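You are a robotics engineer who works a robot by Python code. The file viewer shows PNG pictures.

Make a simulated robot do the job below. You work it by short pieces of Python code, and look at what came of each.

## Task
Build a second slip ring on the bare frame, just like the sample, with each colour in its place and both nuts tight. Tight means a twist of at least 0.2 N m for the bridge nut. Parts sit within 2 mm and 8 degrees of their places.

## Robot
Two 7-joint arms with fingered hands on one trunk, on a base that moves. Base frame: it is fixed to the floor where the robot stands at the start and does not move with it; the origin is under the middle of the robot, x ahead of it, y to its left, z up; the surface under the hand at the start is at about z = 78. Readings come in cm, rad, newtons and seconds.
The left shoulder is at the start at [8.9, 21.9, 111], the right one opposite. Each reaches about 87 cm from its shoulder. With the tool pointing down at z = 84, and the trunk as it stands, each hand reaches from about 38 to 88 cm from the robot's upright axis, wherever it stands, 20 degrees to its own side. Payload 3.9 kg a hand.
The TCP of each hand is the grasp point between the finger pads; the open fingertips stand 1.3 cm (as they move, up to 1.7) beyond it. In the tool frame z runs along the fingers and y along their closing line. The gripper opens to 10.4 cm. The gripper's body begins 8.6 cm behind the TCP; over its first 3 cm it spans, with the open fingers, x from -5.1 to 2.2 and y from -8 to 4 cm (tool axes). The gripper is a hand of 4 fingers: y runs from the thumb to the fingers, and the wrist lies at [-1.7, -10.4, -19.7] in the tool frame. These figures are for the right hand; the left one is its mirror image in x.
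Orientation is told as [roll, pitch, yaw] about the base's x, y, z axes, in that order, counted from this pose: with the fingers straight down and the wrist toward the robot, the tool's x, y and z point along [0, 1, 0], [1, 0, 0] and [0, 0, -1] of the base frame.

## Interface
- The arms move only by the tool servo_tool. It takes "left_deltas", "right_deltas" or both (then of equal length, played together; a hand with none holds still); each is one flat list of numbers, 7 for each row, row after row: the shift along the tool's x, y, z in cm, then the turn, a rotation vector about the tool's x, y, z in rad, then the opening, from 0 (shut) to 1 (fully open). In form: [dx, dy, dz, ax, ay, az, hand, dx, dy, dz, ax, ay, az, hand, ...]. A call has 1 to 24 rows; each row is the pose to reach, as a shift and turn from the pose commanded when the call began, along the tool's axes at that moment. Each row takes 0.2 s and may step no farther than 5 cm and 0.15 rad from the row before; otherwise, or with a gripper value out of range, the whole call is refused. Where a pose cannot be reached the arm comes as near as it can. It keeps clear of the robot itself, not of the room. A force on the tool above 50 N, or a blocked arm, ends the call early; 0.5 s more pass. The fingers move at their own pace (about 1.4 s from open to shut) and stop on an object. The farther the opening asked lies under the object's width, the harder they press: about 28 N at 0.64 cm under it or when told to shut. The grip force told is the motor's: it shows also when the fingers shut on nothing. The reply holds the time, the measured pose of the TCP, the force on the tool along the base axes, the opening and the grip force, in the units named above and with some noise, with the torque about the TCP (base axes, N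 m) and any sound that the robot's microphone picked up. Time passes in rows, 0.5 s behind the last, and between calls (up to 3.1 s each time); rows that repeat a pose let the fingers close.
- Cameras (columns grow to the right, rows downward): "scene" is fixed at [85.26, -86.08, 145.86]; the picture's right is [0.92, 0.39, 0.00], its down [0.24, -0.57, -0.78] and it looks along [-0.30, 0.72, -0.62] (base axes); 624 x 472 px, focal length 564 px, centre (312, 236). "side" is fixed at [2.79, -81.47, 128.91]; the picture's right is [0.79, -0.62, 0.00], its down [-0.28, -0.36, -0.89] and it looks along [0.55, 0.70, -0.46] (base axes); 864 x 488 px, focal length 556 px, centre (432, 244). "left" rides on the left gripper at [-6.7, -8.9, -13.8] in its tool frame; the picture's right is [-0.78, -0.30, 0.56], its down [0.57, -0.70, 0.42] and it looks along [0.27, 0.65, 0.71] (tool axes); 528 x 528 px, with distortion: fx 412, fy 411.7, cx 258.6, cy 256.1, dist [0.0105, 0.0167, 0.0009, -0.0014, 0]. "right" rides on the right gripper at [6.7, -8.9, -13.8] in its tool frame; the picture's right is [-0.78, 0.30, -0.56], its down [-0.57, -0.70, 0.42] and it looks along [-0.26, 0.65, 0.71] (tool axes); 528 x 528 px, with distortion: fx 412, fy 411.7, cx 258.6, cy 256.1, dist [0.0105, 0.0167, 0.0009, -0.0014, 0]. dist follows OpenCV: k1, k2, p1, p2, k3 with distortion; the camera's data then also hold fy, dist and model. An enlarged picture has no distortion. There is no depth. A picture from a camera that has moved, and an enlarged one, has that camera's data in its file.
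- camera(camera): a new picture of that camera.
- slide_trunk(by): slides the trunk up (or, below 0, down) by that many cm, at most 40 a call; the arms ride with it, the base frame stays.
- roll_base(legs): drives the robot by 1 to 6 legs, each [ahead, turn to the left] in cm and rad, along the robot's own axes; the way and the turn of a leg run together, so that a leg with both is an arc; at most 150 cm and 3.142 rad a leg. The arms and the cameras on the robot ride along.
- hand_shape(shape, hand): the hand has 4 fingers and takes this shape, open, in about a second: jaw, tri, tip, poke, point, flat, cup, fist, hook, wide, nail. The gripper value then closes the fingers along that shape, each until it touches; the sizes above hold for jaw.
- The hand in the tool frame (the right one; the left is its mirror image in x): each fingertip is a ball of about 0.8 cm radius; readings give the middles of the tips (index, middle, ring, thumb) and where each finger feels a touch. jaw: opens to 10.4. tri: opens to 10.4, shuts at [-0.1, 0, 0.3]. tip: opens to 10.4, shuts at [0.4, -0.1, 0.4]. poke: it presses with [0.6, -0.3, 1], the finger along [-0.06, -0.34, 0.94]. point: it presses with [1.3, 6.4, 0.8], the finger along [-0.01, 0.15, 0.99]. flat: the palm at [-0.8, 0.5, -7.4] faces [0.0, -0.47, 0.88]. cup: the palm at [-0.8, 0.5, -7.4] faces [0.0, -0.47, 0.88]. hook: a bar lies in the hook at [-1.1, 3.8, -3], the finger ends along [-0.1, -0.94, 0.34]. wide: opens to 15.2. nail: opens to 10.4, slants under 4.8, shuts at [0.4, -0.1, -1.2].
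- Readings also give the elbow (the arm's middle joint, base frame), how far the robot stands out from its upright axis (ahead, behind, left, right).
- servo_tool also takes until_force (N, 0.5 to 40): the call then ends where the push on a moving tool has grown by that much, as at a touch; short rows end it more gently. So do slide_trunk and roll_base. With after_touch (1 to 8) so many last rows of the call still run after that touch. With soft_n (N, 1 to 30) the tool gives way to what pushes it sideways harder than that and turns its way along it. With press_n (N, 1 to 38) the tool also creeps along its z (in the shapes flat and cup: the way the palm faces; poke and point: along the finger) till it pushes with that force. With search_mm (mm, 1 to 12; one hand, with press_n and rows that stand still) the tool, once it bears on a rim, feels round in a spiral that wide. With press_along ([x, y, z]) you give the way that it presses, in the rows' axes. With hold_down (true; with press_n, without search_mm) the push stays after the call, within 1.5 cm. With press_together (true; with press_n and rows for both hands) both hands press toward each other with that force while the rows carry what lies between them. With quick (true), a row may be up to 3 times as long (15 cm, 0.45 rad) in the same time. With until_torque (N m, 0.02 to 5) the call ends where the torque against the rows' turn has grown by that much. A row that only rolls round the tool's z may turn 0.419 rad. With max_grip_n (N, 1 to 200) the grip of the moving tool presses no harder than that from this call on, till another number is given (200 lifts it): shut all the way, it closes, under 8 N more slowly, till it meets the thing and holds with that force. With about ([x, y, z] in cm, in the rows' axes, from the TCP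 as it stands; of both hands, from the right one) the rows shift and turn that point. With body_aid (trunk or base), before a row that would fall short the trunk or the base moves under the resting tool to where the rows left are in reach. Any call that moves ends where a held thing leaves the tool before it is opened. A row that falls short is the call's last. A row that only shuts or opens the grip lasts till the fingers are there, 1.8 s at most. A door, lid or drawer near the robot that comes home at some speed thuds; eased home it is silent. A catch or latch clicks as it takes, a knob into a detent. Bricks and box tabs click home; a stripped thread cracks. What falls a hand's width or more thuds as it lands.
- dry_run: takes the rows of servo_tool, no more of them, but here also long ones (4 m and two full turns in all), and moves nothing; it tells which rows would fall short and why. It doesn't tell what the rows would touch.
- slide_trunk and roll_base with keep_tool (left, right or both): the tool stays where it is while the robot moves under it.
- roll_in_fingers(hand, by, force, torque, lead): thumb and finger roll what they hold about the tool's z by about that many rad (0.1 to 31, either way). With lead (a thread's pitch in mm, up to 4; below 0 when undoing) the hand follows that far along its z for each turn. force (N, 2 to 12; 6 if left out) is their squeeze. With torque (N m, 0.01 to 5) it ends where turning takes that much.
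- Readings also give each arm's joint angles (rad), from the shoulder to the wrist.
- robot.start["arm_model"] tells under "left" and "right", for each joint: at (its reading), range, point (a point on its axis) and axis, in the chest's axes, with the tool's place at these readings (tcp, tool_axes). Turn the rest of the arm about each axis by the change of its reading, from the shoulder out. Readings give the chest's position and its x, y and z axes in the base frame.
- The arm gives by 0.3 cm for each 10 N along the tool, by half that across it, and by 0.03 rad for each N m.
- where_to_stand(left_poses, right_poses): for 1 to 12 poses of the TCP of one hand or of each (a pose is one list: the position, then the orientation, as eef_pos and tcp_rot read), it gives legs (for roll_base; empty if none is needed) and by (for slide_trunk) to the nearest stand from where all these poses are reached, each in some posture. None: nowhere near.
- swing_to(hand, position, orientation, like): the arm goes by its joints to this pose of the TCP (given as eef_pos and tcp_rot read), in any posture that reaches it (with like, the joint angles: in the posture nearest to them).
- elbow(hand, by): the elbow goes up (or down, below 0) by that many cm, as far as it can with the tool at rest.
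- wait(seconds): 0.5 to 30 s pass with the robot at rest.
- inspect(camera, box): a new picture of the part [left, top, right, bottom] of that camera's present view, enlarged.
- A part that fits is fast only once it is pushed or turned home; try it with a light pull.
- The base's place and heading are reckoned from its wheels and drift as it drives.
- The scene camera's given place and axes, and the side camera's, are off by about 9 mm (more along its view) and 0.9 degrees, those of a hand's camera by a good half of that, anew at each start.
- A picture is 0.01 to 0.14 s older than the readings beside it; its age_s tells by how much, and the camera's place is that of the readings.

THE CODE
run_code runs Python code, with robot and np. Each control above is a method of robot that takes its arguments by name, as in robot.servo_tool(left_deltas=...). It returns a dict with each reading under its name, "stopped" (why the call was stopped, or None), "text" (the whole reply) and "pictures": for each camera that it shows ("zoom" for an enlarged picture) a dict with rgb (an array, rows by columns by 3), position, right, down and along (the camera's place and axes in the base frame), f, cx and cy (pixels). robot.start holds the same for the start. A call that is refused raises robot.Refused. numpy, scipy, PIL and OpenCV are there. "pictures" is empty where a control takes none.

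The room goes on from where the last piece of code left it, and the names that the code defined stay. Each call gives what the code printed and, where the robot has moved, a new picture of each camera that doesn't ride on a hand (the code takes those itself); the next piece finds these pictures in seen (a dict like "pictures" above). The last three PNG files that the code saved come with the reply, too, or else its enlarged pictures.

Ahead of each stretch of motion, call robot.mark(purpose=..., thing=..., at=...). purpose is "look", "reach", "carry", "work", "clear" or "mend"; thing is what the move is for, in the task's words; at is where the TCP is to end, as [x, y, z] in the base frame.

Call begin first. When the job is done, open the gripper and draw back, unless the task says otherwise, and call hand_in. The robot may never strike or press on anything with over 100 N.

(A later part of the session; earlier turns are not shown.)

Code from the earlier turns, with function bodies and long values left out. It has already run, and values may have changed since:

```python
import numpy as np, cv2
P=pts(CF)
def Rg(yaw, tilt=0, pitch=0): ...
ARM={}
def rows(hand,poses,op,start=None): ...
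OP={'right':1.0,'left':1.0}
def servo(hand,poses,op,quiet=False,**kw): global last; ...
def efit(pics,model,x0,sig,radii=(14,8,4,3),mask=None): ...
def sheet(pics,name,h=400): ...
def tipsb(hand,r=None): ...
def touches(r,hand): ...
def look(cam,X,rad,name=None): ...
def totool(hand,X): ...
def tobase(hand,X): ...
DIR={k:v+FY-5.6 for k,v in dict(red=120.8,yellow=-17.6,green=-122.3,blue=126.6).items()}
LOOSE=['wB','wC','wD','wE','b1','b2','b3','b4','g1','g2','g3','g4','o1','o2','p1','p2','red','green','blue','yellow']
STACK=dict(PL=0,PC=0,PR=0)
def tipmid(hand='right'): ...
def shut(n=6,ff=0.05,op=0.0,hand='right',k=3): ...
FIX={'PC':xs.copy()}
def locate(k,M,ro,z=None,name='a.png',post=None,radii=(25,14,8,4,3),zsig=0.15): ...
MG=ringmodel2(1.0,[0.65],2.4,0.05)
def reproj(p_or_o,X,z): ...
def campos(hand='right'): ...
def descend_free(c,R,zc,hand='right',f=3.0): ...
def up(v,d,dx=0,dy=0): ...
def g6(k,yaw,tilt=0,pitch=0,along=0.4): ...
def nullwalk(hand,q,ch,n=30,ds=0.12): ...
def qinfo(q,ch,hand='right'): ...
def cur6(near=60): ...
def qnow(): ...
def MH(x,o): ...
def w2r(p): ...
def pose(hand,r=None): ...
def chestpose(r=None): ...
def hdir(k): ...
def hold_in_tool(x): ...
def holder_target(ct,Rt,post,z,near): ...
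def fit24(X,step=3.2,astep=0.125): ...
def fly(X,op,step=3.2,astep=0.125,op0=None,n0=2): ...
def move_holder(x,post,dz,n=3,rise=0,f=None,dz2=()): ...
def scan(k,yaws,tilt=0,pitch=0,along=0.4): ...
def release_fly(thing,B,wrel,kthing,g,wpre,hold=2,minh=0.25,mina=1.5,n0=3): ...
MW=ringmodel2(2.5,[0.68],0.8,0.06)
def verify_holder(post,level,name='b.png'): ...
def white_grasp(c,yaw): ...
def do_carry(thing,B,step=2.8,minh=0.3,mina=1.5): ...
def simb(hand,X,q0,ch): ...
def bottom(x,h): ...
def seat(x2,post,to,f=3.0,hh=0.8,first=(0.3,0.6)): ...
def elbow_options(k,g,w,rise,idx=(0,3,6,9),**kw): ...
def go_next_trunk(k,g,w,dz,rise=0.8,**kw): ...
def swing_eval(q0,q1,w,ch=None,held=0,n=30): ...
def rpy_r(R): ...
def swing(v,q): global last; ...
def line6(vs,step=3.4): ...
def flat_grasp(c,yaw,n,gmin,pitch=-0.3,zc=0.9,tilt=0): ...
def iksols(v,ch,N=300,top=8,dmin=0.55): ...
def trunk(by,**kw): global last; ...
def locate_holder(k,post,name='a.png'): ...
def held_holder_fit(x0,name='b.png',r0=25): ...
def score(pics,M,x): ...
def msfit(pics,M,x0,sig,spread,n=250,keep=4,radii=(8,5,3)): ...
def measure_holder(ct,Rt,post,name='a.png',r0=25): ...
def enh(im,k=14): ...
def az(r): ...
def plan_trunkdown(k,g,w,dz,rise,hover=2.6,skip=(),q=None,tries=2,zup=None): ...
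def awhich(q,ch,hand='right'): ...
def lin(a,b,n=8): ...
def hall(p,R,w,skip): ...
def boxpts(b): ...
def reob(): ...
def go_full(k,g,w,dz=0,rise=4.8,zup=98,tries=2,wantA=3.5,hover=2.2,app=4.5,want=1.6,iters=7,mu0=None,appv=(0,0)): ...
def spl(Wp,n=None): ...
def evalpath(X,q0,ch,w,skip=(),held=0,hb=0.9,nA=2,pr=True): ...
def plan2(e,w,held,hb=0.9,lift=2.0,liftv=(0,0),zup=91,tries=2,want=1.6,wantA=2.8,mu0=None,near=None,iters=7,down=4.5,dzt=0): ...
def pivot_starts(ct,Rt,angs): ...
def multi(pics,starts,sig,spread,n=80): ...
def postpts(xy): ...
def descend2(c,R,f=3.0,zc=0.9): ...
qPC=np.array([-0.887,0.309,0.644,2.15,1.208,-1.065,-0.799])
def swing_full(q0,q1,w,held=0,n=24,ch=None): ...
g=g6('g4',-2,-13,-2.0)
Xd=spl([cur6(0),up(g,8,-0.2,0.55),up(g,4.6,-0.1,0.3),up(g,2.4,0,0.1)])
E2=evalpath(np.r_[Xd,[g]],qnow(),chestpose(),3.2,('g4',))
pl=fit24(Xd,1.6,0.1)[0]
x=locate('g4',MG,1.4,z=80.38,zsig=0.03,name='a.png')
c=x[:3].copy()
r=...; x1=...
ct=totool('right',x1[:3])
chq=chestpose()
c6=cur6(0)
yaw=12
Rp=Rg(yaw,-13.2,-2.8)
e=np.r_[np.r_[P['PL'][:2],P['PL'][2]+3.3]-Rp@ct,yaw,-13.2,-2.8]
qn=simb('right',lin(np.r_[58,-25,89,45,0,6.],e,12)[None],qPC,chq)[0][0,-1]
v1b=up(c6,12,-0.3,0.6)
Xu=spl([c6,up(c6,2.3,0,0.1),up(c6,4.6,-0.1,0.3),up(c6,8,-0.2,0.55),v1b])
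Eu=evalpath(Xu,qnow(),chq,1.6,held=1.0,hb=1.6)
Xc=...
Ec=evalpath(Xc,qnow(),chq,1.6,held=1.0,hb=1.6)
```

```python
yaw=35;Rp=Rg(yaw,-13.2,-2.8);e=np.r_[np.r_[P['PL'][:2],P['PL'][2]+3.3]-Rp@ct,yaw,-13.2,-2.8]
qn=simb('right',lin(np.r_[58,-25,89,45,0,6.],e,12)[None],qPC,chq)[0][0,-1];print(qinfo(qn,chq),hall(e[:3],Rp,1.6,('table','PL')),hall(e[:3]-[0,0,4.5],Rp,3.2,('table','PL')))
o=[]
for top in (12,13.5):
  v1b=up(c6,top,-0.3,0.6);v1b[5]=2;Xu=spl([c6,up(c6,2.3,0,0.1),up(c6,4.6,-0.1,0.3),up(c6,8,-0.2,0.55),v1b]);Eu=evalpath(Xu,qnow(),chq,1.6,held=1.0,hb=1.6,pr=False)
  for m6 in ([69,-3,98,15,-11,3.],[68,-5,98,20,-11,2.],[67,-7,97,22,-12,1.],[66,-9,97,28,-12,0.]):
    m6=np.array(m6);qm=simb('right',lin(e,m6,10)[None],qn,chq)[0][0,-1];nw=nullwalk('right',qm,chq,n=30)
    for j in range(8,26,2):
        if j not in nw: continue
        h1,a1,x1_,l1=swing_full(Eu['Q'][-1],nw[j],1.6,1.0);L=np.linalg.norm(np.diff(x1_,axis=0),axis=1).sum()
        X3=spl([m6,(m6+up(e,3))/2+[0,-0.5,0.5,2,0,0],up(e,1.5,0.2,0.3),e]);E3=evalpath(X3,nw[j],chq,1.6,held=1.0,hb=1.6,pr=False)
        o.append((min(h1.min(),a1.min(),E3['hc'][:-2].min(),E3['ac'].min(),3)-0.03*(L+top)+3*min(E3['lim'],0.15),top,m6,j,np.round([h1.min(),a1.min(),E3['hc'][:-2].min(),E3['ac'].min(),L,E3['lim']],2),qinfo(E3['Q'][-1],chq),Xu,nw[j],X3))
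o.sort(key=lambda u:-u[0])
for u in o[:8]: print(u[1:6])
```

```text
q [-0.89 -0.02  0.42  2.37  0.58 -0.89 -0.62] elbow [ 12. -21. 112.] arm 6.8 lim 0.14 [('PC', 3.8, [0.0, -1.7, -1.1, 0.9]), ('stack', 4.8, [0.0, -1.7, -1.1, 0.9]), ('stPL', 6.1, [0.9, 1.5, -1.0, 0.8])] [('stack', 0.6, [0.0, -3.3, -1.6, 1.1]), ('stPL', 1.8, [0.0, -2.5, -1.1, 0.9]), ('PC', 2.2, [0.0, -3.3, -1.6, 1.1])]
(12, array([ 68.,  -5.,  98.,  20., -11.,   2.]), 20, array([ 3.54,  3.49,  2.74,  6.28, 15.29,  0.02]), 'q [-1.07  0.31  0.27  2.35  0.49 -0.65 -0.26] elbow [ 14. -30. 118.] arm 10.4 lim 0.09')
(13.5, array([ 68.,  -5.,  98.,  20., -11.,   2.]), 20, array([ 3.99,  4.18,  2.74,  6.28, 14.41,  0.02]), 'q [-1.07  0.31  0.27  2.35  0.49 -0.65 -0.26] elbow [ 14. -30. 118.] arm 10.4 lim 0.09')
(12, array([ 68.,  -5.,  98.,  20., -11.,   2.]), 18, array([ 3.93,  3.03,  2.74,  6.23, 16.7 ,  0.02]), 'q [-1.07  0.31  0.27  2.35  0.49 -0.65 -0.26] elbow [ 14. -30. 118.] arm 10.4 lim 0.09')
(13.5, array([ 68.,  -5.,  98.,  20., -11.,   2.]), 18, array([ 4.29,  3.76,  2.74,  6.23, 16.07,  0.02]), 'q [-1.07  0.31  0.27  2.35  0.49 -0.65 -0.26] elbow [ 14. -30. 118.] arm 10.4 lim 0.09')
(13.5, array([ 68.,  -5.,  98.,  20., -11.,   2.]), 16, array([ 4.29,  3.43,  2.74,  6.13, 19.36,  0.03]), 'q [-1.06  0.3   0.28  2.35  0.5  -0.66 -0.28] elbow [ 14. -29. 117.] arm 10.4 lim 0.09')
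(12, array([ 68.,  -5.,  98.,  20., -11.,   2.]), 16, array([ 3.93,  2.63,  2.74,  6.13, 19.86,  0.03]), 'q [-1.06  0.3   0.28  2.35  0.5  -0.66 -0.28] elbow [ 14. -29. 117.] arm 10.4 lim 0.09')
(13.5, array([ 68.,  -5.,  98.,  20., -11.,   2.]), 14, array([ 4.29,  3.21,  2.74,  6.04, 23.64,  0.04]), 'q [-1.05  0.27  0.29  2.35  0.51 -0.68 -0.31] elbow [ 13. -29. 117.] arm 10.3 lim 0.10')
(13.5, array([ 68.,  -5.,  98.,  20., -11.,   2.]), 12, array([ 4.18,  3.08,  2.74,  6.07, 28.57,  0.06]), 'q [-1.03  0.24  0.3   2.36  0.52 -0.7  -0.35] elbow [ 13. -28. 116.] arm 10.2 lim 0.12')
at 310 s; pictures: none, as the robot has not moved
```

```python
print(ARM['right']['lo'],ARM['right']['hi'])
o=[];top=12.5
v1b=up(c6,top,-0.3,0.6);v1b[5]=2;Xu=spl([c6,up(c6,2.3,0,0.1),up(c6,4.6,-0.1,0.3),up(c6,8,-0.2,0.55),v1b]);Eu=evalpath(Xu,qnow(),chq,1.6,held=1.0,hb=1.6,pr=False)
for m6 in ([69,-3,98,15,-11,3.],[68,-5,98,20,-11,2.],[67,-7,97.5,22,-12,1.]):
    m6=np.array(m6);qm=simb('right',lin(e,m6,10)[None],qn,chq)[0][0,-1];nw=nullwalk('right',qm,chq,n=30)
    for j in range(10,24,2):
      for hv in (1.0,2.2):
       for i2 in (0,2):
        if j not in nw: continue
        v2=up(e,hv);q2=simb('right',lin(e,v2,4)[None],qn,chq)[0][0,-1];q2=nullwalk('right',q2,chq,n=4)[i2]
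        h1,a1,x1_,l1=swing_full(Eu['Q'][-1],nw[j],1.6,1.0);h2,a2,x2_,l2=swing_full(nw[j],q2,1.6,1.0);L=np.linalg.norm(np.diff(np.r_[x1_,x2_],axis=0),axis=1).sum()
        o.append((min(h1.min(),a1.min(),h2[:-2].min()+1,a2.min(),3.3)-0.03*(L+hv),m6,j,hv,i2,np.round([h1.min(),a1.min(),h2[:-2].min(),a2.min(),L,l2.max()],1),q2.round(2),nw[j],v2,q2,x2_,h2))
o.sort(key=lambda u:-u[0])
for u in o[:8]: print(u[1:7])
print(o[0][10].round(1)[::2],o[0][11].round(1))
```

```text
[-1.15192 -0.40143 -2.56563  0.03491 -2.86234 -2.00713 -3.00197] [2.96706 2.56563 2.56563 2.51327 2.86234 2.00713 3.00197]
(array([ 68.,  -5.,  98.,  20., -11.,   2.]), 20, 1.0, 2, array([ 3.7,  3.7,  2.3,  6.1, 34.1, 13.5]), array([-0.98,  0.11,  0.37,  2.39,  0.57, -0.82, -0.48]))
(array([ 68.,  -5.,  98.,  20., -11.,   2.]), 20, 1.0, 0, array([ 3.7,  3.7,  3.1,  6.8, 34.1, 13.5]), array([-0.9 , -0.02,  0.43,  2.4 ,  0.59, -0.92, -0.62]))
(array([ 68.,  -5.,  98.,  20., -11.,   2.]), 20, 2.2, 0, array([ 3.7,  3.7,  3.5,  6.8, 33.7, 13.5]), array([-0.9 , -0.02,  0.45,  2.43,  0.59, -0.95, -0.61]))
(array([ 68.,  -5.,  98.,  20., -11.,   2.]), 20, 2.2, 2, array([ 3.7,  3.7,  2.9,  6.4, 33.8, 13.5]), array([-0.98,  0.12,  0.39,  2.43,  0.58, -0.85, -0.47]))
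(array([ 68.,  -5.,  98.,  20., -11.,   2.]), 18, 1.0, 0, array([ 4. ,  3.3,  2.6,  6.6, 35.7, 13.5]), array([-0.9 , -0.02,  0.43,  2.4 ,  0.59, -0.92, -0.62]))
(array([ 68.,  -5.,  98.,  20., -11.,   2.]), 18, 2.2, 0, array([ 4. ,  3.3,  3.1,  6.8, 35.3, 13.5]), array([-0.9 , -0.02,  0.45,  2.43,  0.59, -0.95, -0.61]))
(array([ 68.,  -5.,  98.,  20., -11.,   2.]), 18, 2.2, 2, array([ 4. ,  3.3,  2.5,  6.1, 35.6, 13.5]), array([-0.98,  0.12,  0.39,  2.43,  0.58, -0.85, -0.47]))
(array([ 68.,  -5.,  98.,  20., -11.,   2.]), 18, 1.0, 2, array([ 4. ,  3.3,  2. ,  5.8, 35.9, 13.5]), array([-0.98,  0.11,  0.37,  2.39,  0.57, -0.82, -0.48]))
[[ 68.   -5.   98. ]
 [ 67.2  -5.5  97.3]
 [ 66.4  -6.1  96.7]
 [ 65.7  -6.9  96.2]
 [ 65.1  -7.8  95.7]
 [ 64.5  -8.9  95.2]
 [ 63.9 -10.1  94.7]
 [ 63.2 -11.6  94.1]
 [ 62.4 -13.1  93.5]
 [ 61.5 -14.8  92.8]
 [ 60.3 -16.6  92.1]
 [ 58.9 -18.5  91.4]] [6.  6.  6.  5.8 5.5 5.2 4.8 4.5 4.1 3.7 3.3 2.8 2.5 2.3 2.4 2.8 3.4 4.2
 5.  4.5 3.8 3.3 2.8 2.3]
at 310 s; pictures: none, as the robot has not moved
```

```python
_,m6,j,hv,i2,_,_,qmid,v2,q2,_,_=o[1]
robot.mark(purpose='carry',thing='grey spacer',at=[float(v) for v in w2r(e[:3]-[0,0,4.4])])
pl=fit24(Xu,1.9,0.1)[0];r=servo('right',pl,0.0);print(len(pl),touches(r,'right'));assert not r['stopped'] and r['right_gripper_force']>2.5
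hc,ac,xx,ln=swing_full(qnow(),qmid,1.6,1.0);print(hc.min(),ac.min());assert hc.min()>2.8 and ac.min()>2.8
r=swing(m6,qmid);assert not r['stopped']
hc,ac,xx,ln=swing_full(qnow(),q2,1.6,1.0);print(hc.round(1),ac.min());assert hc.min()>1.8 and ac.min()>2.8
r=swing(v2,q2);print(touches(r,'right'))
h,Rh=pose('right');ax=Rg(-2,-13.2,-2.8).T@[0,0,1];axw=Rh@ax;t0=np.cross([0,0,1],axw)[:2];c0=tobase('right',ct)
a=look('right',c0-[0,0,0.8],2.5);b=look('scene',c0-[0,0,1.8],3.2);c_=look('side',c0-[0,0,1.8],3)
x1,q=efit([a],MG,np.r_[c0,t0,0,0],[.1,.1,.1,0.04,0.04,0.002,0.02],radii=(12,8,5,4,3));print('hand',x1.round(3),q,totool('right',x1[:3]).round(2),(x1[:2]-P['PL'][:2]).round(2))
x2,q=efit([b,c_],MG,np.r_[x1[:5],0,0],[.2,.2,.2,0.04,0.04,0.002,0.02],radii=(14,10,6,4,3));print('fixed',x2.round(3),q,(x2[:2]-FIX['PL']).round(2))
sheet([a,b,c_],'a.png',380)
```

```text
t 312.2 stop None pos [71.29, 3.78, 91.06] rot [-13.    1.9  -3.1] F [0.3, -0.3, -0.1] T [0.02, 0.01, 0.02] open 1.42 grip 4.7 tips [0.76, 1.35, -1.17] [0.08, -1.81, -1.28] elb [56.95, -22.05, 129.77] q [0.848, 1.379, -1.576, 2.056, 0.508, -1.302, 1.922] chest [11.12, 3.84, 132.15]
9 ['right_touch: [[0.49, 0.77, -1.05], -, -, [0.07, -1.09, -1.25]]']
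3.7830932 3.6242899784558817
t 315.6 stop None pos [67.6, -5.78, 97.94] rot [-11.2   1.8  19.1] F [-0.2, 0.0, 0.0] T [-0.04, -0.02, -0.03] open 1.42 grip 4.6 tips [0.76, 1.35, -1.17] [0.08, -1.81, -1.28] elb [43.7, -35.53, 132.39] q [-0.714, 1.557, -0.021, 2.353, 0.325, -0.984, 1.351] chest [11.15, 3.79, 132.21]
q miss [ 0.04 -0.07 -0.02  0.   -0.01 -0.03 -0.06] pose miss [-0.01  0.02 -0.06  0.07 -0.17 -0.19]
[6.  6.  6.  6.  6.  5.7 5.5 5.2 4.8 4.5 4.1 3.6 3.2 2.9 2.9 3.  3.5 4.1
 4.9 5.8 6.  3.7 3.1 2.5] 6.733827538533571
t 318.9 stop None pos [57.66, -20.22, 90.96] rot [-13.1  -2.6  35. ] F [-0.2, 0.3, -0.4] T [-0.01, 0.01, 0.0] open 1.47 grip 4.8 tips [0.82, 1.21, -1.22] [0.08, -1.81, -1.28] elb [12.13, -22.23, 112.03] q [-0.915, 0.005, 0.419, 2.405, 0.581, -0.906, -0.586] chest [11.14, 3.77, 131.98]
q miss [-0.02  0.02 -0.01  0.   -0.01  0.02  0.03] pose miss [ 0.08 -0.07 -0.02 -0.02  0.09  0.09]
['right_touch: [[0.56, 0.72, -0.88], -, -, [0.09, -1.22, -1.23]]']
hand [ 5.7747e+01 -1.9118e+01  9.2763e+01  7.0000e-03  1.6000e-02  1.0000e-03
 -4.6000e-02] [0.86] [ 0.17 -0.05 -1.9 ] [ 0.12 -0.09]
fixed [ 5.7484e+01 -1.9208e+01  9.2840e+01  3.1000e-02  3.3000e-02  1.0000e-03
 -3.7000e-02] [0.76, 0.8] [-0.16 -0.19]
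at 319 s; pictures: scene, side, a.png
```

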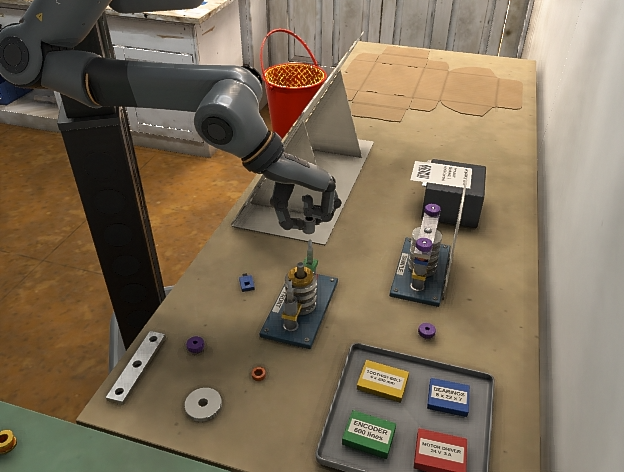

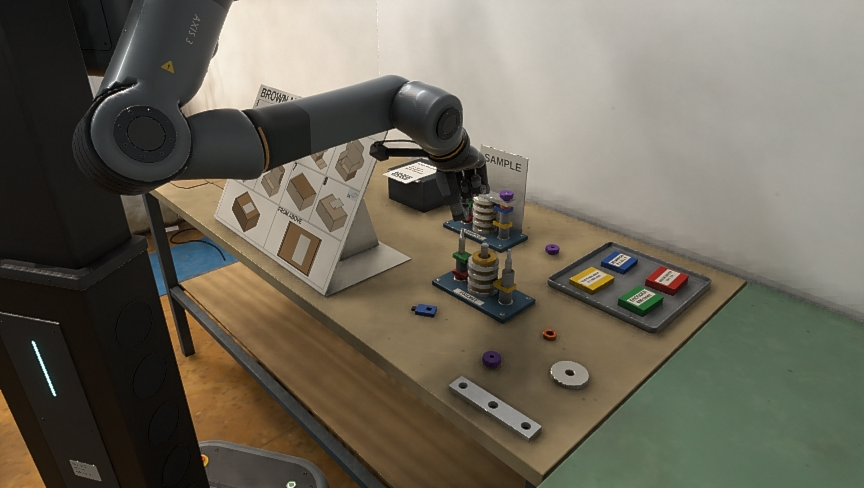

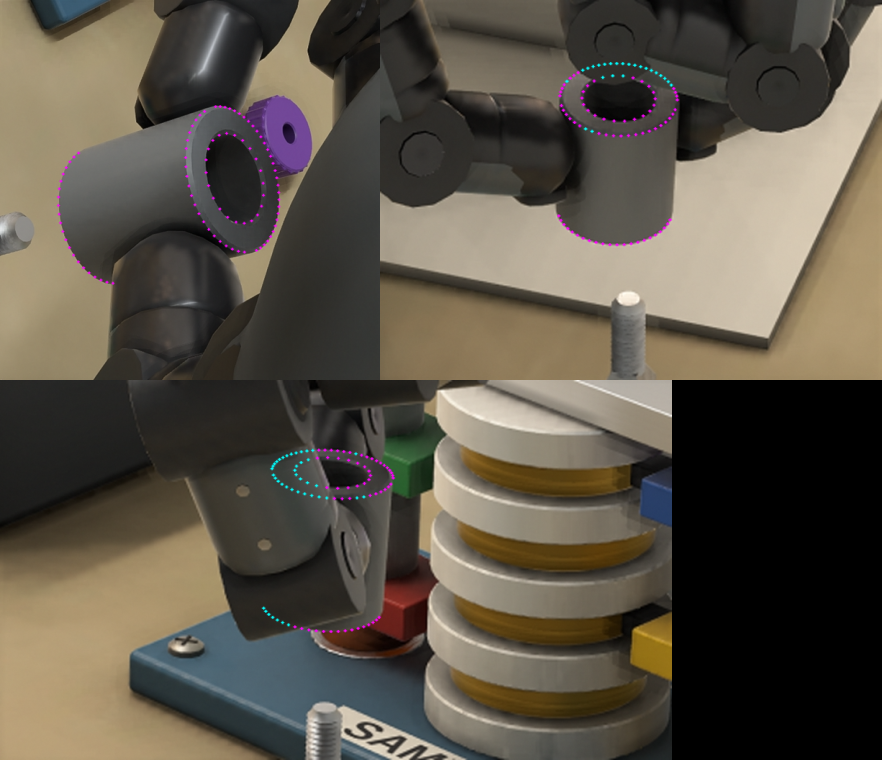

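```python
x2m=x2.copy();x2m[3:5]=(x1[3:5]+x2[3:5])/2
r=seat(x2m,'PL',87.45,hh=2.4,first=(0.45,0.9))
sheet([look('right',np.r_[P['PL'][:2],86.5],3.5),look('scene',np.r_[P['PL'][:2],86],4),look('side',np.r_[P['PL'][:2],86],4)],'a.png',360)
STACK['PL']=7.2;TF=reob()
print(P['blue'],DIR['blue']);scan('blue',range(5,45,4),0,0,0.65);scan('blue',range(-175,-135,4),0,0,0.65)
for yaw in (25,):
    g=g6('blue',yaw,0,0,0.65);B=go_full('blue',g,3.2,0,rise=3.4,zup=88,tries=2,wantA=2.8);print(B['X'].round(0)[::3]);print(B['hc'].round(1));print(B['ac'].round(1))
```

```text
t 321.7 stop None pos [57.81, -19.89, 85.52] rot [-15.1  -3.2  35. ] F [0.1, 1.0, 1.0] T [0.02, 0.0, -0.01] open 1.47 grip 4.8 tips [0.82, 1.21, -1.22] [0.08, -1.81, -1.28] elb [12.54, -24.67, 113.31] q [-0.944, 0.119, 0.274, 2.236, 0.469, -0.654, -0.48] chest [11.13, 3.76, 131.98]
['right_touch: [[0.62, 0.68, -0.83], -, -, [0.06, -1.2, -1.35]]'] went down 5.44
[ 47.75927589 -22.94662602  78.77728622] 127.05458857099501
blue 5:1.3plat 9:1.4plat 13:1.4plat 17:1.5plat 21:1.6plat 25:1.7plat 29:1.8plat 33:2.0plat 37:2.2plat 41:2.1stac
blue -175:1.2plat -171:1.2plat -167:1.3plat -163:1.4plat -159:1.4plat -155:1.6plat -151:1.7plat -147:1.8plat -143:2.0plat -139:2.1plat
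0 [25.  0.  0.] cost 143 hand 1.5 arm 3.4 [('board', 14.4, 13), ('table', 15.2, 15)] lim 0.13 err 0.0 zmax 90 [-0.95 -0.19  0.49  2.09  0.89 -0.79 -0.87]
[[ 58. -19.  86.  35. -15.  -3.]
 [ 58. -19.  89.  35. -14.  -3.]
 [ 55. -21.  90.  36.  -7.  -2.]
 [ 51. -23.  87.  33.  -2.  -1.]
 [ 48. -23.  83.  26.  -0.  -0.]]
[-0.3  0.6  1.   1.6  1.6  1.5  1.5  1.6  1.9  2.5  3.   3.4  3.6  3.5
  2.9]
[6.  6.  6.  6.  6.  6.  6.  5.7 4.6 4.  3.6 3.4 3.4 3.4 3.5]
at 322 s; pictures: scene, side, a.png
```

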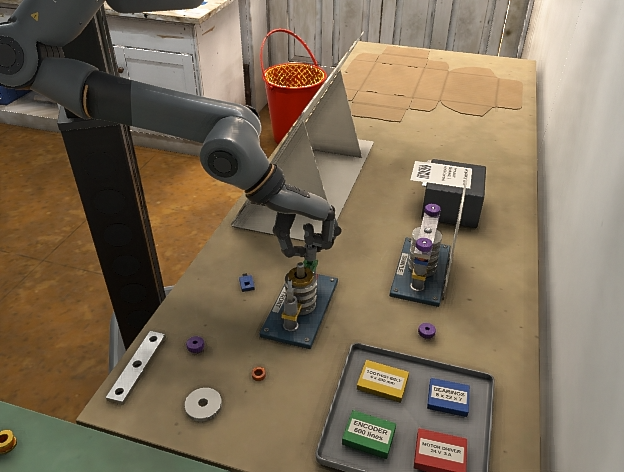

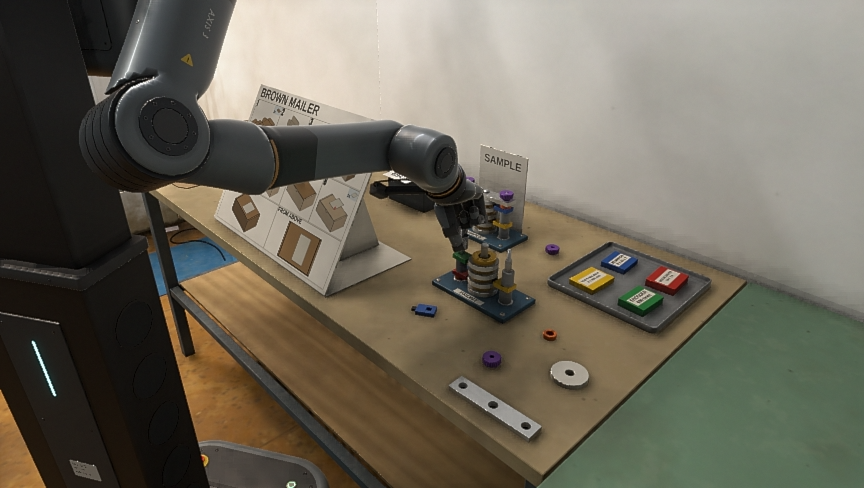

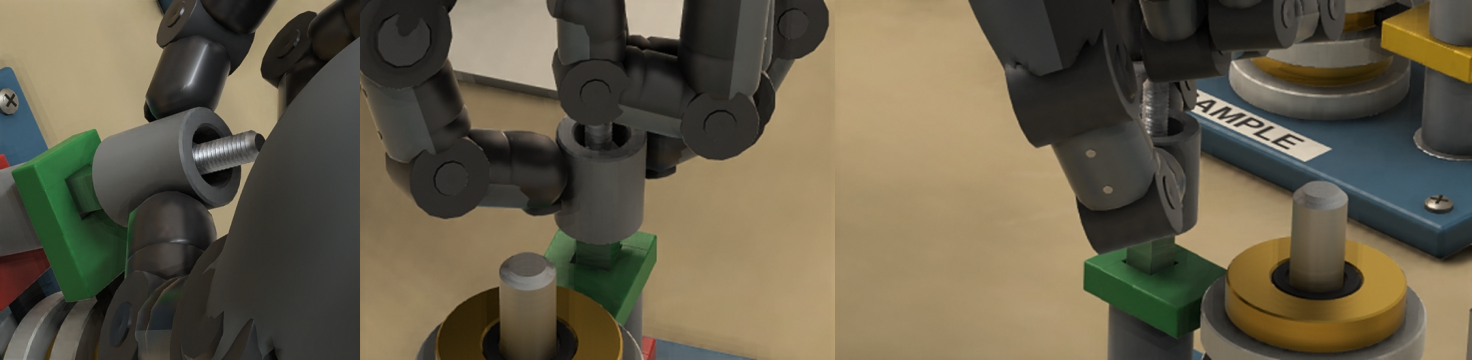

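```python
g=g6('blue',25,0,0,0.2);B=go_full('blue',g,3.2,0,rise=3.6,zup=89,tries=2,wantA=2.8,want=2.0);print(B['hc'].round(1),B['ac'].round(1))
assert B['hc'][B['nA']:].min()>1.2
h,Rh=pose('right');robot.mark(purpose='clear',thing='grey spacer',at=[float(v) for v in w2r(h+[0,0,3.6])])
servo('right',[(h+[0,0,0.1],Rh),(h+[0,0,0.5],Rh)],3.1/10.4,quiet=True)
robot.mark(purpose='reach',thing='blue holder',at=[float(v) for v in w2r(g[:3])])
B['X'][0]=cur6(35);r=fly(B['X'],3.1/10.4);print(qinfo(qnow(),chestpose()),r['right_fingertips'])
x=locate_holder('blue','PL')
```

```text
0 [25.  0.  0.] cost 183 hand 1.5 arm 3.4 [('board', 14.6, 13), ('table', 15.2, 15)] lim 0.13 err 0.0 zmax 91 [-0.94 -0.18  0.5   2.09  0.9  -0.8  -0.87]
[-0.3  0.6  1.1  2.1  2.1  2.2  2.   2.1  2.   2.5  2.8  3.   3.2  3.1
  2.7] [6.  6.  6.  6.  6.  6.  6.  6.  5.3 4.3 3.8 3.5 3.4 3.4 3.6]
t 325.0 stop None pos [47.45, -23.73, 80.0] rot [ 0.1 -0.2 25. ] F [0.1, 0.2, 0.3] T [-0.03, -0.01, 0.03] open 3.07 grip 0.1 tips [0.92, 2.21, -1.19] [-0.04, -2.5, -1.24] elb [8.26, -23.62, 116.8] q [-1.108, 0.031, 0.34, 2.15, 0.918, -0.637, -0.67] chest [11.12, 3.71, 131.87]
[] gap 3.21 miss [ 0.06 -0.01 -0.05  0.62  0.11 -0.23]
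q [-1.11  0.03  0.34  2.15  0.92 -0.64 -0.67] elbow [  9. -23. 117.] arm 8.9 lim 0.04 [[0.92, 2.21, -1.19], [-1.06, -0.39, -4.64], [-2.92, -0.73, -5.38], [-0.04, -2.5, -1.24]]
blue [ 47.92 -22.87  78.84] 128.0 [0.81] was [ 47.76 -22.95  78.78] 127.1
at 325 s; pictures: scene, side, a.png
```

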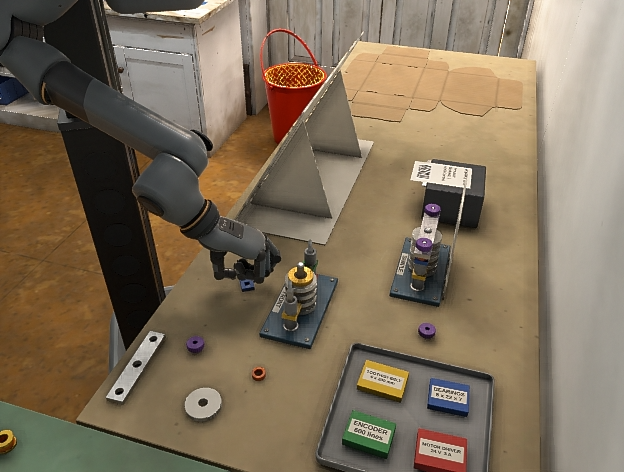

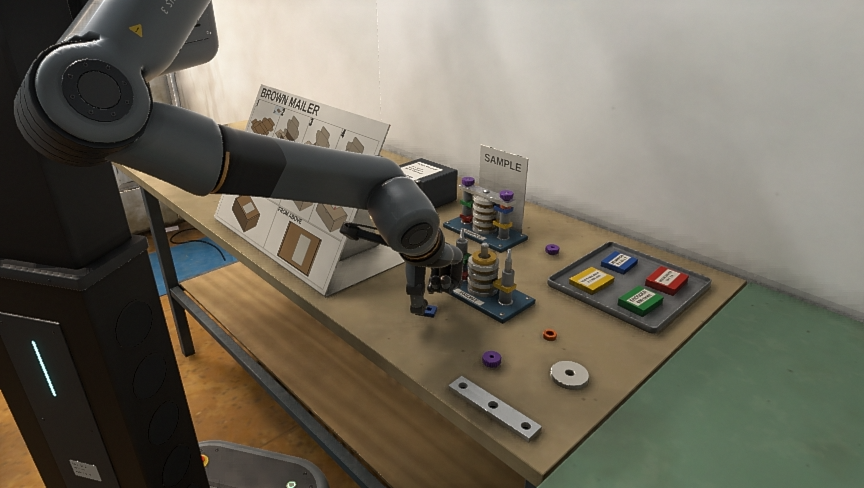

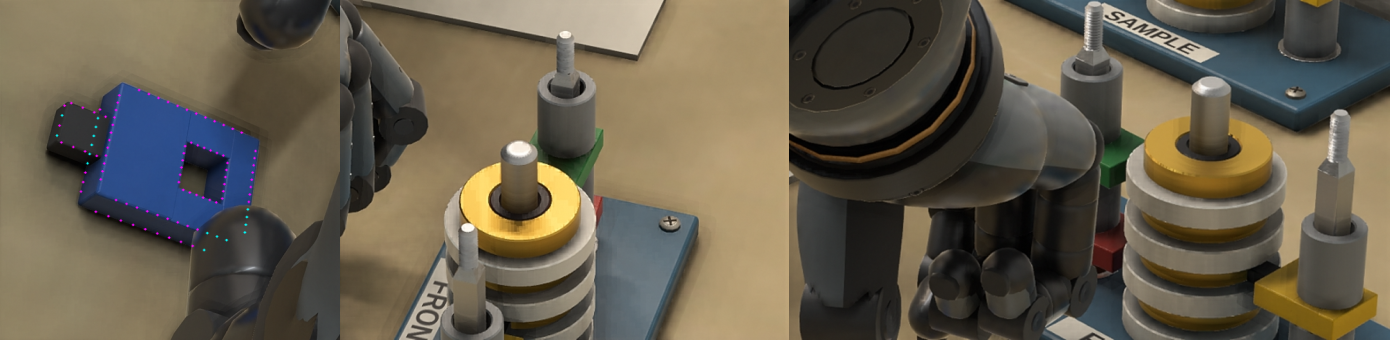

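```python
P['blue'][:2]=x[:2];DIR['blue']=np.degrees(x[5]);c=P['blue']+0.25*hdir('blue')
r,hts=descend2(c,Rg(26,0,-0.8));assert r['stopped'] and hts.max()<1.25
r=shut(5,ff=0.1);print(tipsb('right').round(2))
x0=np.r_[P['blue'][:2],78.75,0,0,np.radians(DIR['blue'])];cc=x0[:3]+0.5*hdir('blue')
a=look('right',cc,2.6);b=look('scene',cc,2.8)
xa,q=efit([a],MH,x0,[.4,.4,0.06,.01,.01,0.15],radii=(25,14,8,4,3));print(xa[:3].round(2),np.degrees(xa[3:]).round(1),q)
sheet([a,b],'a.png',400)
ct,Rt=hold_in_tool(xa);print(ct.round(2),Rt.round(2));LOOSE.remove('blue');TF=reob()
e=holder_target(ct,Rt,'PR',90.6,0);print(e.round(1))
B=plan2(e,2.0,2.2,lift=2.4,zup=89,tries=2,want=2.0,down=5)
```

```text
t 327.2 stop stopped in row 8 (right hand): the force on the tool changed by as much as was asked; the commanded pose now lies on the row's line, as far along as the tool got pos [47.46, -23.66, 77.63] rot [ 0.1 -0.6 24.9] F [-0.2, -0.4, -0.1] T [-0.03, -0.01, -0.01] open 3.09 grip 0.0 tips [0.92, 2.21, -1.19] [0.03, -2.37, -1.3] elb [9.1, -23.72, 115.53] q [-1.07, 0.044, 0.325, 2.072, 0.937, -0.59, -0.709] chest [11.13, 3.71, 131.86]
['right_touch: [-, -, -, [0.61, -1.85, -0.39]]'] [0.9  0.95] off [-0.01 -0.01] [('board', 14.6, 13), ('table', 14.9, 15)]
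t 328.7 stop None pos [47.52, -23.77, 77.63] rot [ 0.1 -0.6 24.9] F [0.7, 0.3, -0.3] T [-0.03, 0.02, 0.02] open 1.81 grip 5.1 tips [0.91, 1.49, -1.22] [0.07, -1.92, -1.43] elb [9.1, -23.72, 115.53] q [-1.072, 0.044, 0.323, 2.072, 0.941, -0.588, -0.712] chest [11.13, 3.71, 131.87]
['right_touch: [[0.71, 0.93, -1.06], -, -, [0.14, -1.2, -1.21]]'] gap 1.92
[[ 49.04 -21.72  78.87]
 [ 48.17 -24.34  82.8 ]
 [ 48.68 -26.27  83.58]
 [ 46.32 -23.95  79.04]]
[ 47.91 -22.97  78.95] [ -1.1  -0.6 128.6] [0.81]
[ 0.27 -0.07 -1.32] [[ 0.97 -0.23  0.02]
 [-0.23 -0.97  0.01]
 [ 0.02 -0.01 -1.  ]]
[ 58.7 -29.2  89.3  -7.    1.3  -0.5]
hand start 1.8 mid 2.2 end 1.1 | arm 3.7@4/16 | lim 0.12 j1 | err 0.1 | zmax 91 | q [-0.67 -0.14  0.74  2.23  0.44 -1.04 -0.06]
hand start 1.8 mid 2.0 end 1.1 | arm 3.8@3/16 | lim 0.12 j1 | err 0.1 | zmax 91 | q [-0.67 -0.14  0.74  2.23  0.44 -1.04 -0.06]
down q [-0.65 -0.15  0.71  2.1   0.42 -0.91 -0.1 ] elbow [ 16. -16. 107.] arm 6.3 lim 0.26 rows [11]
[[ 48. -23.  78.  26.   0.  -1.]
 [ 49. -24.  83.  24.   1.  -1.]
 [ 52. -26.  87.  16.   3.  -1.]
 [ 56. -28.  90.   4.   3.  -1.]
 [ 58. -29.  91.  -5.   2.  -1.]
 [ 59. -29.  89.  -7.   1.  -1.]]
[1.8 3.  2.8 2.3 2.1 2.  2.  2.2 2.6 2.3 2.5 2.7 2.7 2.5 2.2 1.1]
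[6.  5.6 4.2 3.8 3.8 4.  4.3 4.6 4.9 5.1 5.4 5.7 6.  6.  6.  6. ]
at 329 s; pictures: scene, side, a.png
```

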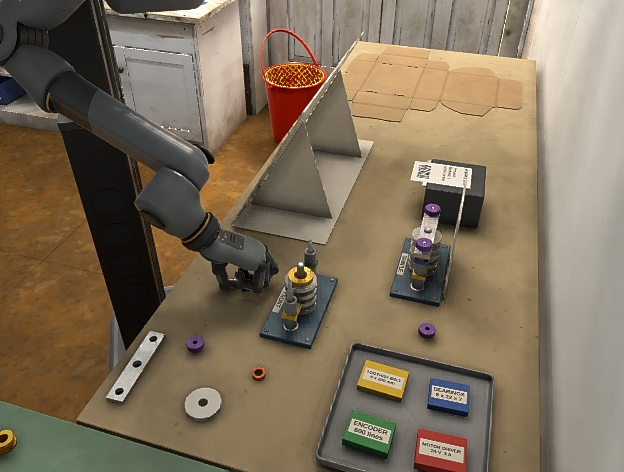

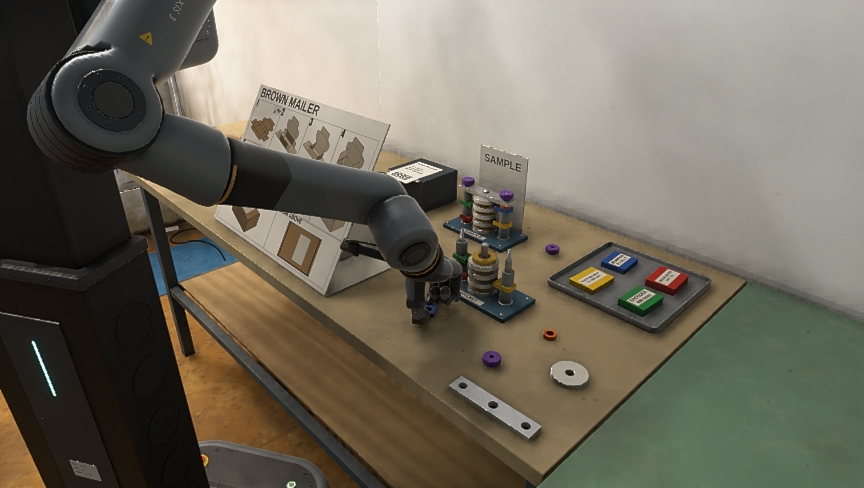

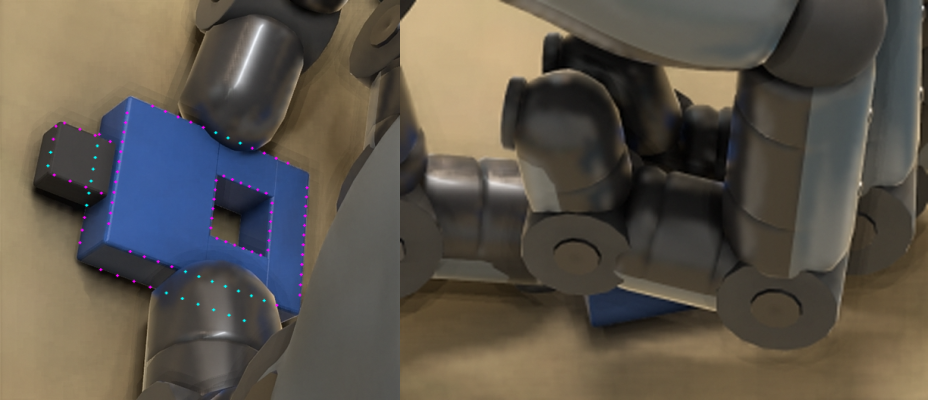

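```python
xh=xa.copy();xh[:3]=reproj(campos(),xa[:3],78.77);xh[3:5]=0;ct,Rt=hold_in_tool(xh);print(ct.round(2))
e=holder_target(ct,Rt,'PR',90.5,0);B=plan2(e,2.0,2.2,lift=2.4,zup=89,tries=2,want=2.0,down=5)
pl=fit24(B['X'],2.8)[0];d=robot.dry_run(right_deltas=rows('right',pl,0.0));print(d['text'][:600])
```

```text
[ 0.18  0.06 -1.14]
hand start 1.8 mid 2.1 end 1.2 | arm 3.7@4/16 | lim 0.12 j1 | err 0.1 | zmax 91 | q [-0.68 -0.15  0.73  2.24  0.41 -1.04 -0.06]
hand start 1.8 mid 1.9 end 1.2 | arm 3.8@3/16 | lim 0.12 j1 | err 0.1 | zmax 91 | q [-0.68 -0.15  0.73  2.24  0.41 -1.04 -0.06]
down q [-0.66 -0.15  0.69  2.1   0.38 -0.9  -0.08] elbow [ 16. -16. 107.] arm 6.1 lim 0.25 rows [11]
[[ 48. -23.  78.  26.   0.  -1.]
 [ 49. -24.  83.  24.   1.  -1.]
 [ 52. -26.  87.  16.   2.  -1.]
 [ 56. -28.  91.   4.   2.  -1.]
 [ 58. -29.  91.  -5.   1.  -1.]
 [ 59. -29.  89.  -7.   0.  -1.]]
[1.8 3.  2.7 2.2 1.9 1.9 1.9 2.2 2.5 2.4 2.6 2.8 2.8 2.6 2.3 1.2]
[6.  5.6 4.2 3.8 3.9 4.1 4.4 4.6 4.8 5.  5.3 5.5 5.8 5.9 6.  5.9]
every row is in reach
right fingertips at the last pose, as now bent (base frame): [[59.5, -29.0, 90.4], [57.4, -30.8, 94.4], [56.8, -32.6, 95.2], [56.0, -29.4, 90.6]]
at 329 s; pictures: scene, side
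```

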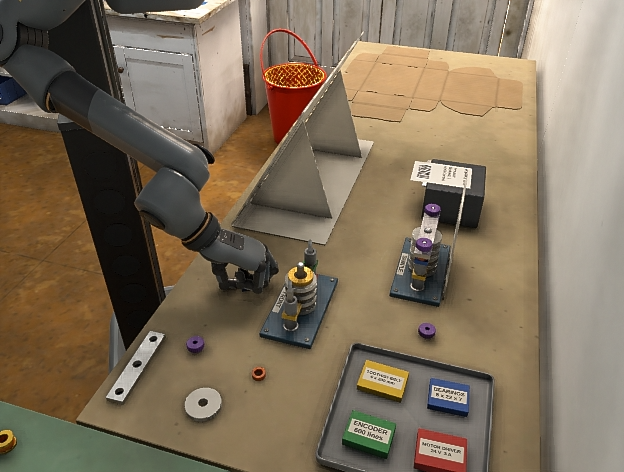

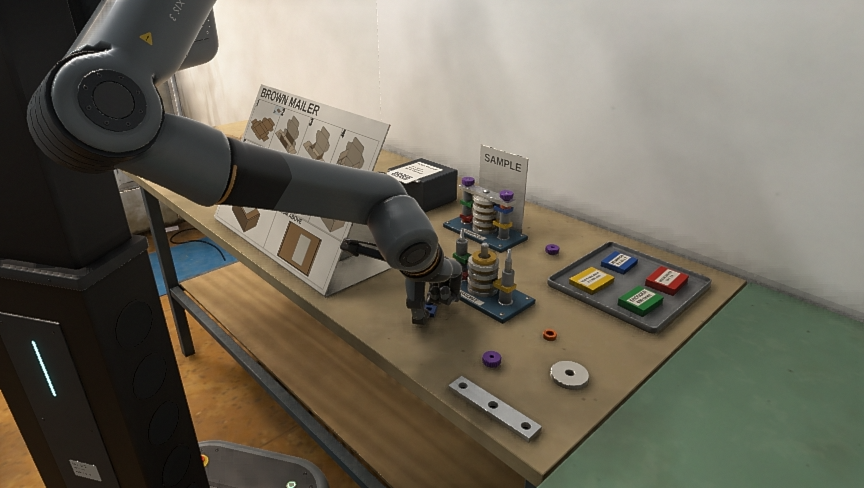

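```python
r=do_carry('blue holder',B)
xa,xf,pics=measure_holder(ct,Rt,'PR')
```

```text
t 331.3 stop None pos [57.87, -29.76, 89.17] rot [ 0.3 -0.5 -7.5] F [-0.1, 0.5, 0.2] T [-0.01, 0.0, -0.02] open 1.75 grip 4.5 tips [0.8, 1.55, -1.17] [0.04, -1.95, -1.3] elb [13.55, -21.29, 110.39] q [-0.824, -0.017, 0.597, 2.231, 0.41, -0.93, 0.113] chest [11.15, 3.77, 131.88]
['right_touch: [[0.74, 0.9, -1.07], -, -, [0.21, -1.18, -1.27]]'] gap 1.98 miss [-0.11  0.08 -0.19  0.09  0.23  0.17]
hand  [ 58.54 -28.89  90.33] [-3.6 -0.5 96.7] [0.75] offset [-0.15  0.09] moved in hand [ 0.   -0.04 -0.02]
fixed [ 58.25 -29.04  90.32] [-2.3 -1.3 95.8] [0.5, 0.7] [np.float64(22.1), np.float64(21.7), np.float64(23.5), np.float64(22.2)] offset [-0.45 -0.08]
at 331 s; pictures: scene, side, a.png
```

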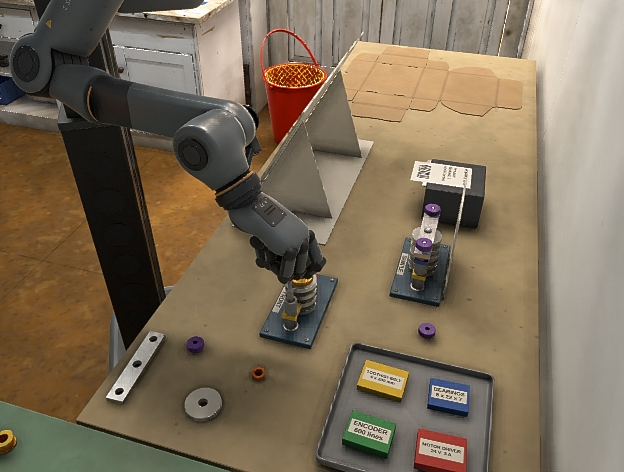

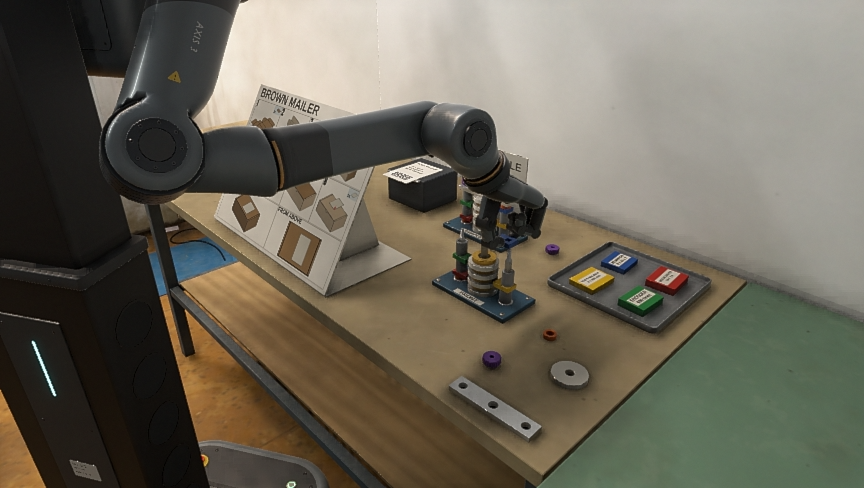

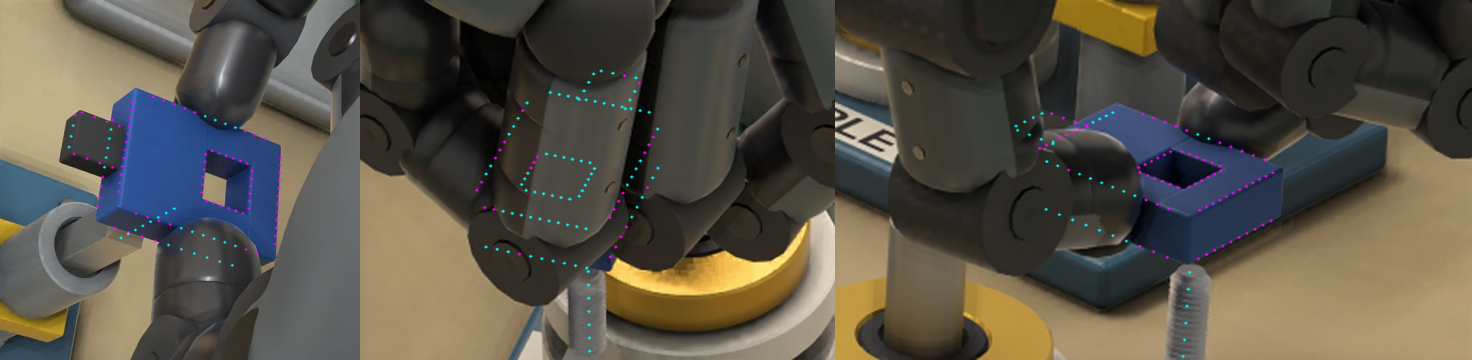

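```python
xm=xf.copy();xm[3:]=(xa[3:]+xf[3:])/2;xm[:2]=FIX['PR']+[-0.44,-0.07]
r=move_holder(xm,'PR',-0.75,3,f=2.5,dz2=(0.4,0.8,1.2,1.6,2.0,2.4,2.8,3.15,3.45,3.7))
cc=np.r_[FIX['PR']+[0,0.6],85.6];a=look('right',cc,3.0);b=look('side',cc,3.0);c_=look('scene',cc,3.5);sheet([a,b,c_],'a.png',360)
```

```text
t 334.3 stop None pos [58.44, -29.62, 84.88] rot [ 2.8  0.6 -7.9] F [-0.6, -2.4, 0.4] T [0.0, 0.03, -0.02] open 1.65 grip 5.1 tips [0.83, 1.41, -1.18] [0.0, -1.97, -1.21] elb [14.45, -22.42, 110.3] q [-0.808, 0.038, 0.553, 2.096, 0.449, -0.836, 0.138] chest [11.17, 3.73, 131.84]
['right_touch: [[0.5, 0.85, -0.93], -, -, [0.24, -1.29, -1.05]]'] down 4.29
at 334 s; pictures: scene, side, a.png
```

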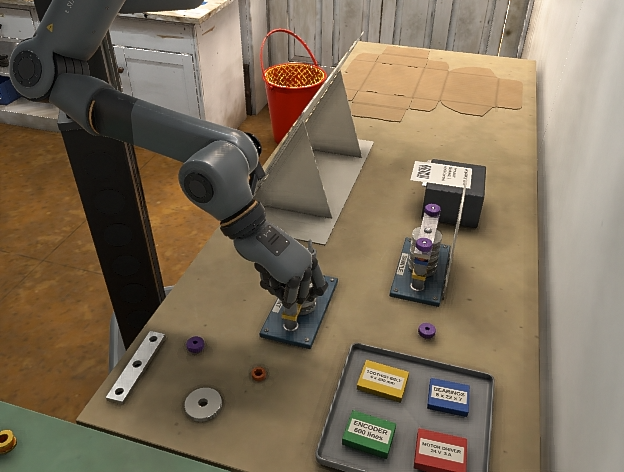

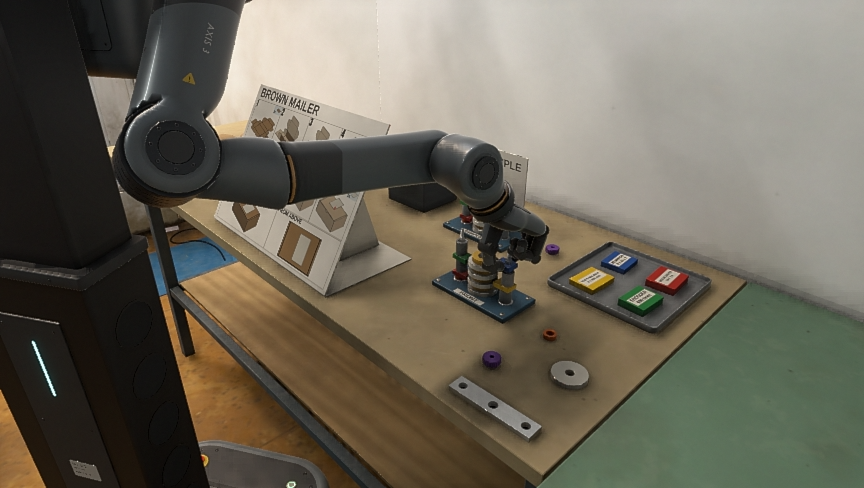

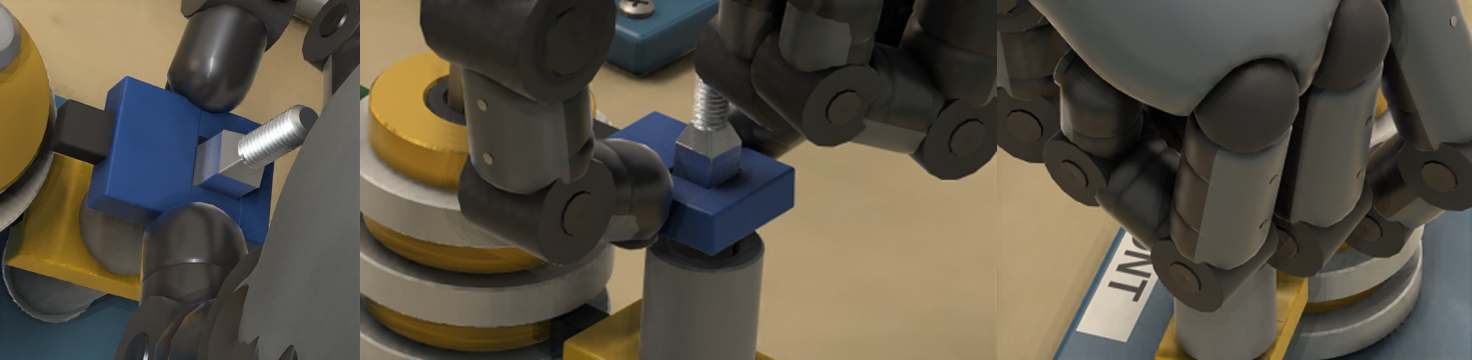

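```python
STACK['PR']=6.4;TF=reob();scan('wB',range(10,70,6))
g=g6('wB',36);B=go_full('wB',g,5.65,0,rise=4.2,zup=88,tries=2,wantA=2.8);print(B['hc'].round(1),B['X'].round(0)[::3])
r=release_fly('blue holder',B,3.1,'white disc',g,5.65)
x=locate('wB',MW,2.5,z=78.77,zsig=0.03,post='PR')
xv=verify_holder('PR',6.32)
```

```text
wB 10:4.2o2 16:3.7o2 22:3.2o2 28:2.7o2 34:2.3o2 40:1.9o2 46:1.6o2 52:1.4o2 58:1.5o2 64:1.7o2
0 [36.  0.  0.] cost 123 hand 2.1 arm 6.0 [('table', 15.1, 15), ('PR', 22.9, 12)] lim 0.23 err 0.0 zmax 90 [-0.7   0.48  0.9   1.2   1.56 -1.13 -1.47]
[-0.2  1.4  2.3  2.5  2.8  3.2  3.2  3.2  3.4  4.   5.   5.9  6.   6.
  6.   6.   6.   6.   5.2  3.4] [[ 59. -29.  85.  -7.   3.   1.]
 [ 59. -29.  89.  -7.   3.   1.]
 [ 59. -31.  90.  -2.   2.   0.]
 [ 57. -35.  90.   7.   2.   0.]
 [ 56. -40.  88.  19.   1.   0.]
 [ 55. -45.  85.  31.   0.   0.]
 [ 54. -47.  82.  36.   0.   0.]]
t 338.4 stop None pos [53.16, -47.35, 80.05] rot [ 0.  -0.1 35.1] F [0.7, 0.6, -0.6] T [0.01, -0.01, 0.01] open 5.65 grip 0.1 tips [1.05, 3.52, -0.62] [0.0, -3.59, -0.84] elb [22.72, -31.63, 113.73] q [-0.764, 0.468, 0.897, 1.3, 1.59, -1.122, -1.415] chest [11.17, 3.67, 131.85]
[] gap 5.59 miss [-0.08  0.08 -0.   -0.35  0.   -0.11]
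q [-0.76  0.47  0.9   1.3   1.59 -1.12 -1.42] elbow [ 23. -32. 114.] arm 17.2 lim 0.39 [[1.05, 3.52, -0.62], [-1.03, -0.33, -4.65], [-3.02, -0.73, -5.45], [0.0, -3.59, -0.84]]
wB [ 5.4009e+01 -4.6350e+01  7.8827e+01  0.0000e+00 -0.0000e+00  2.0000e-03
 -1.4000e-02] [0.79] was [ 53.68 -46.5   78.74]
seat [ 0.04 -0.07  0.02] [ 1.1 -1.   0.6] [0.72, 0.71]
at 338 s; pictures: scene, side, a.png, b.png
```

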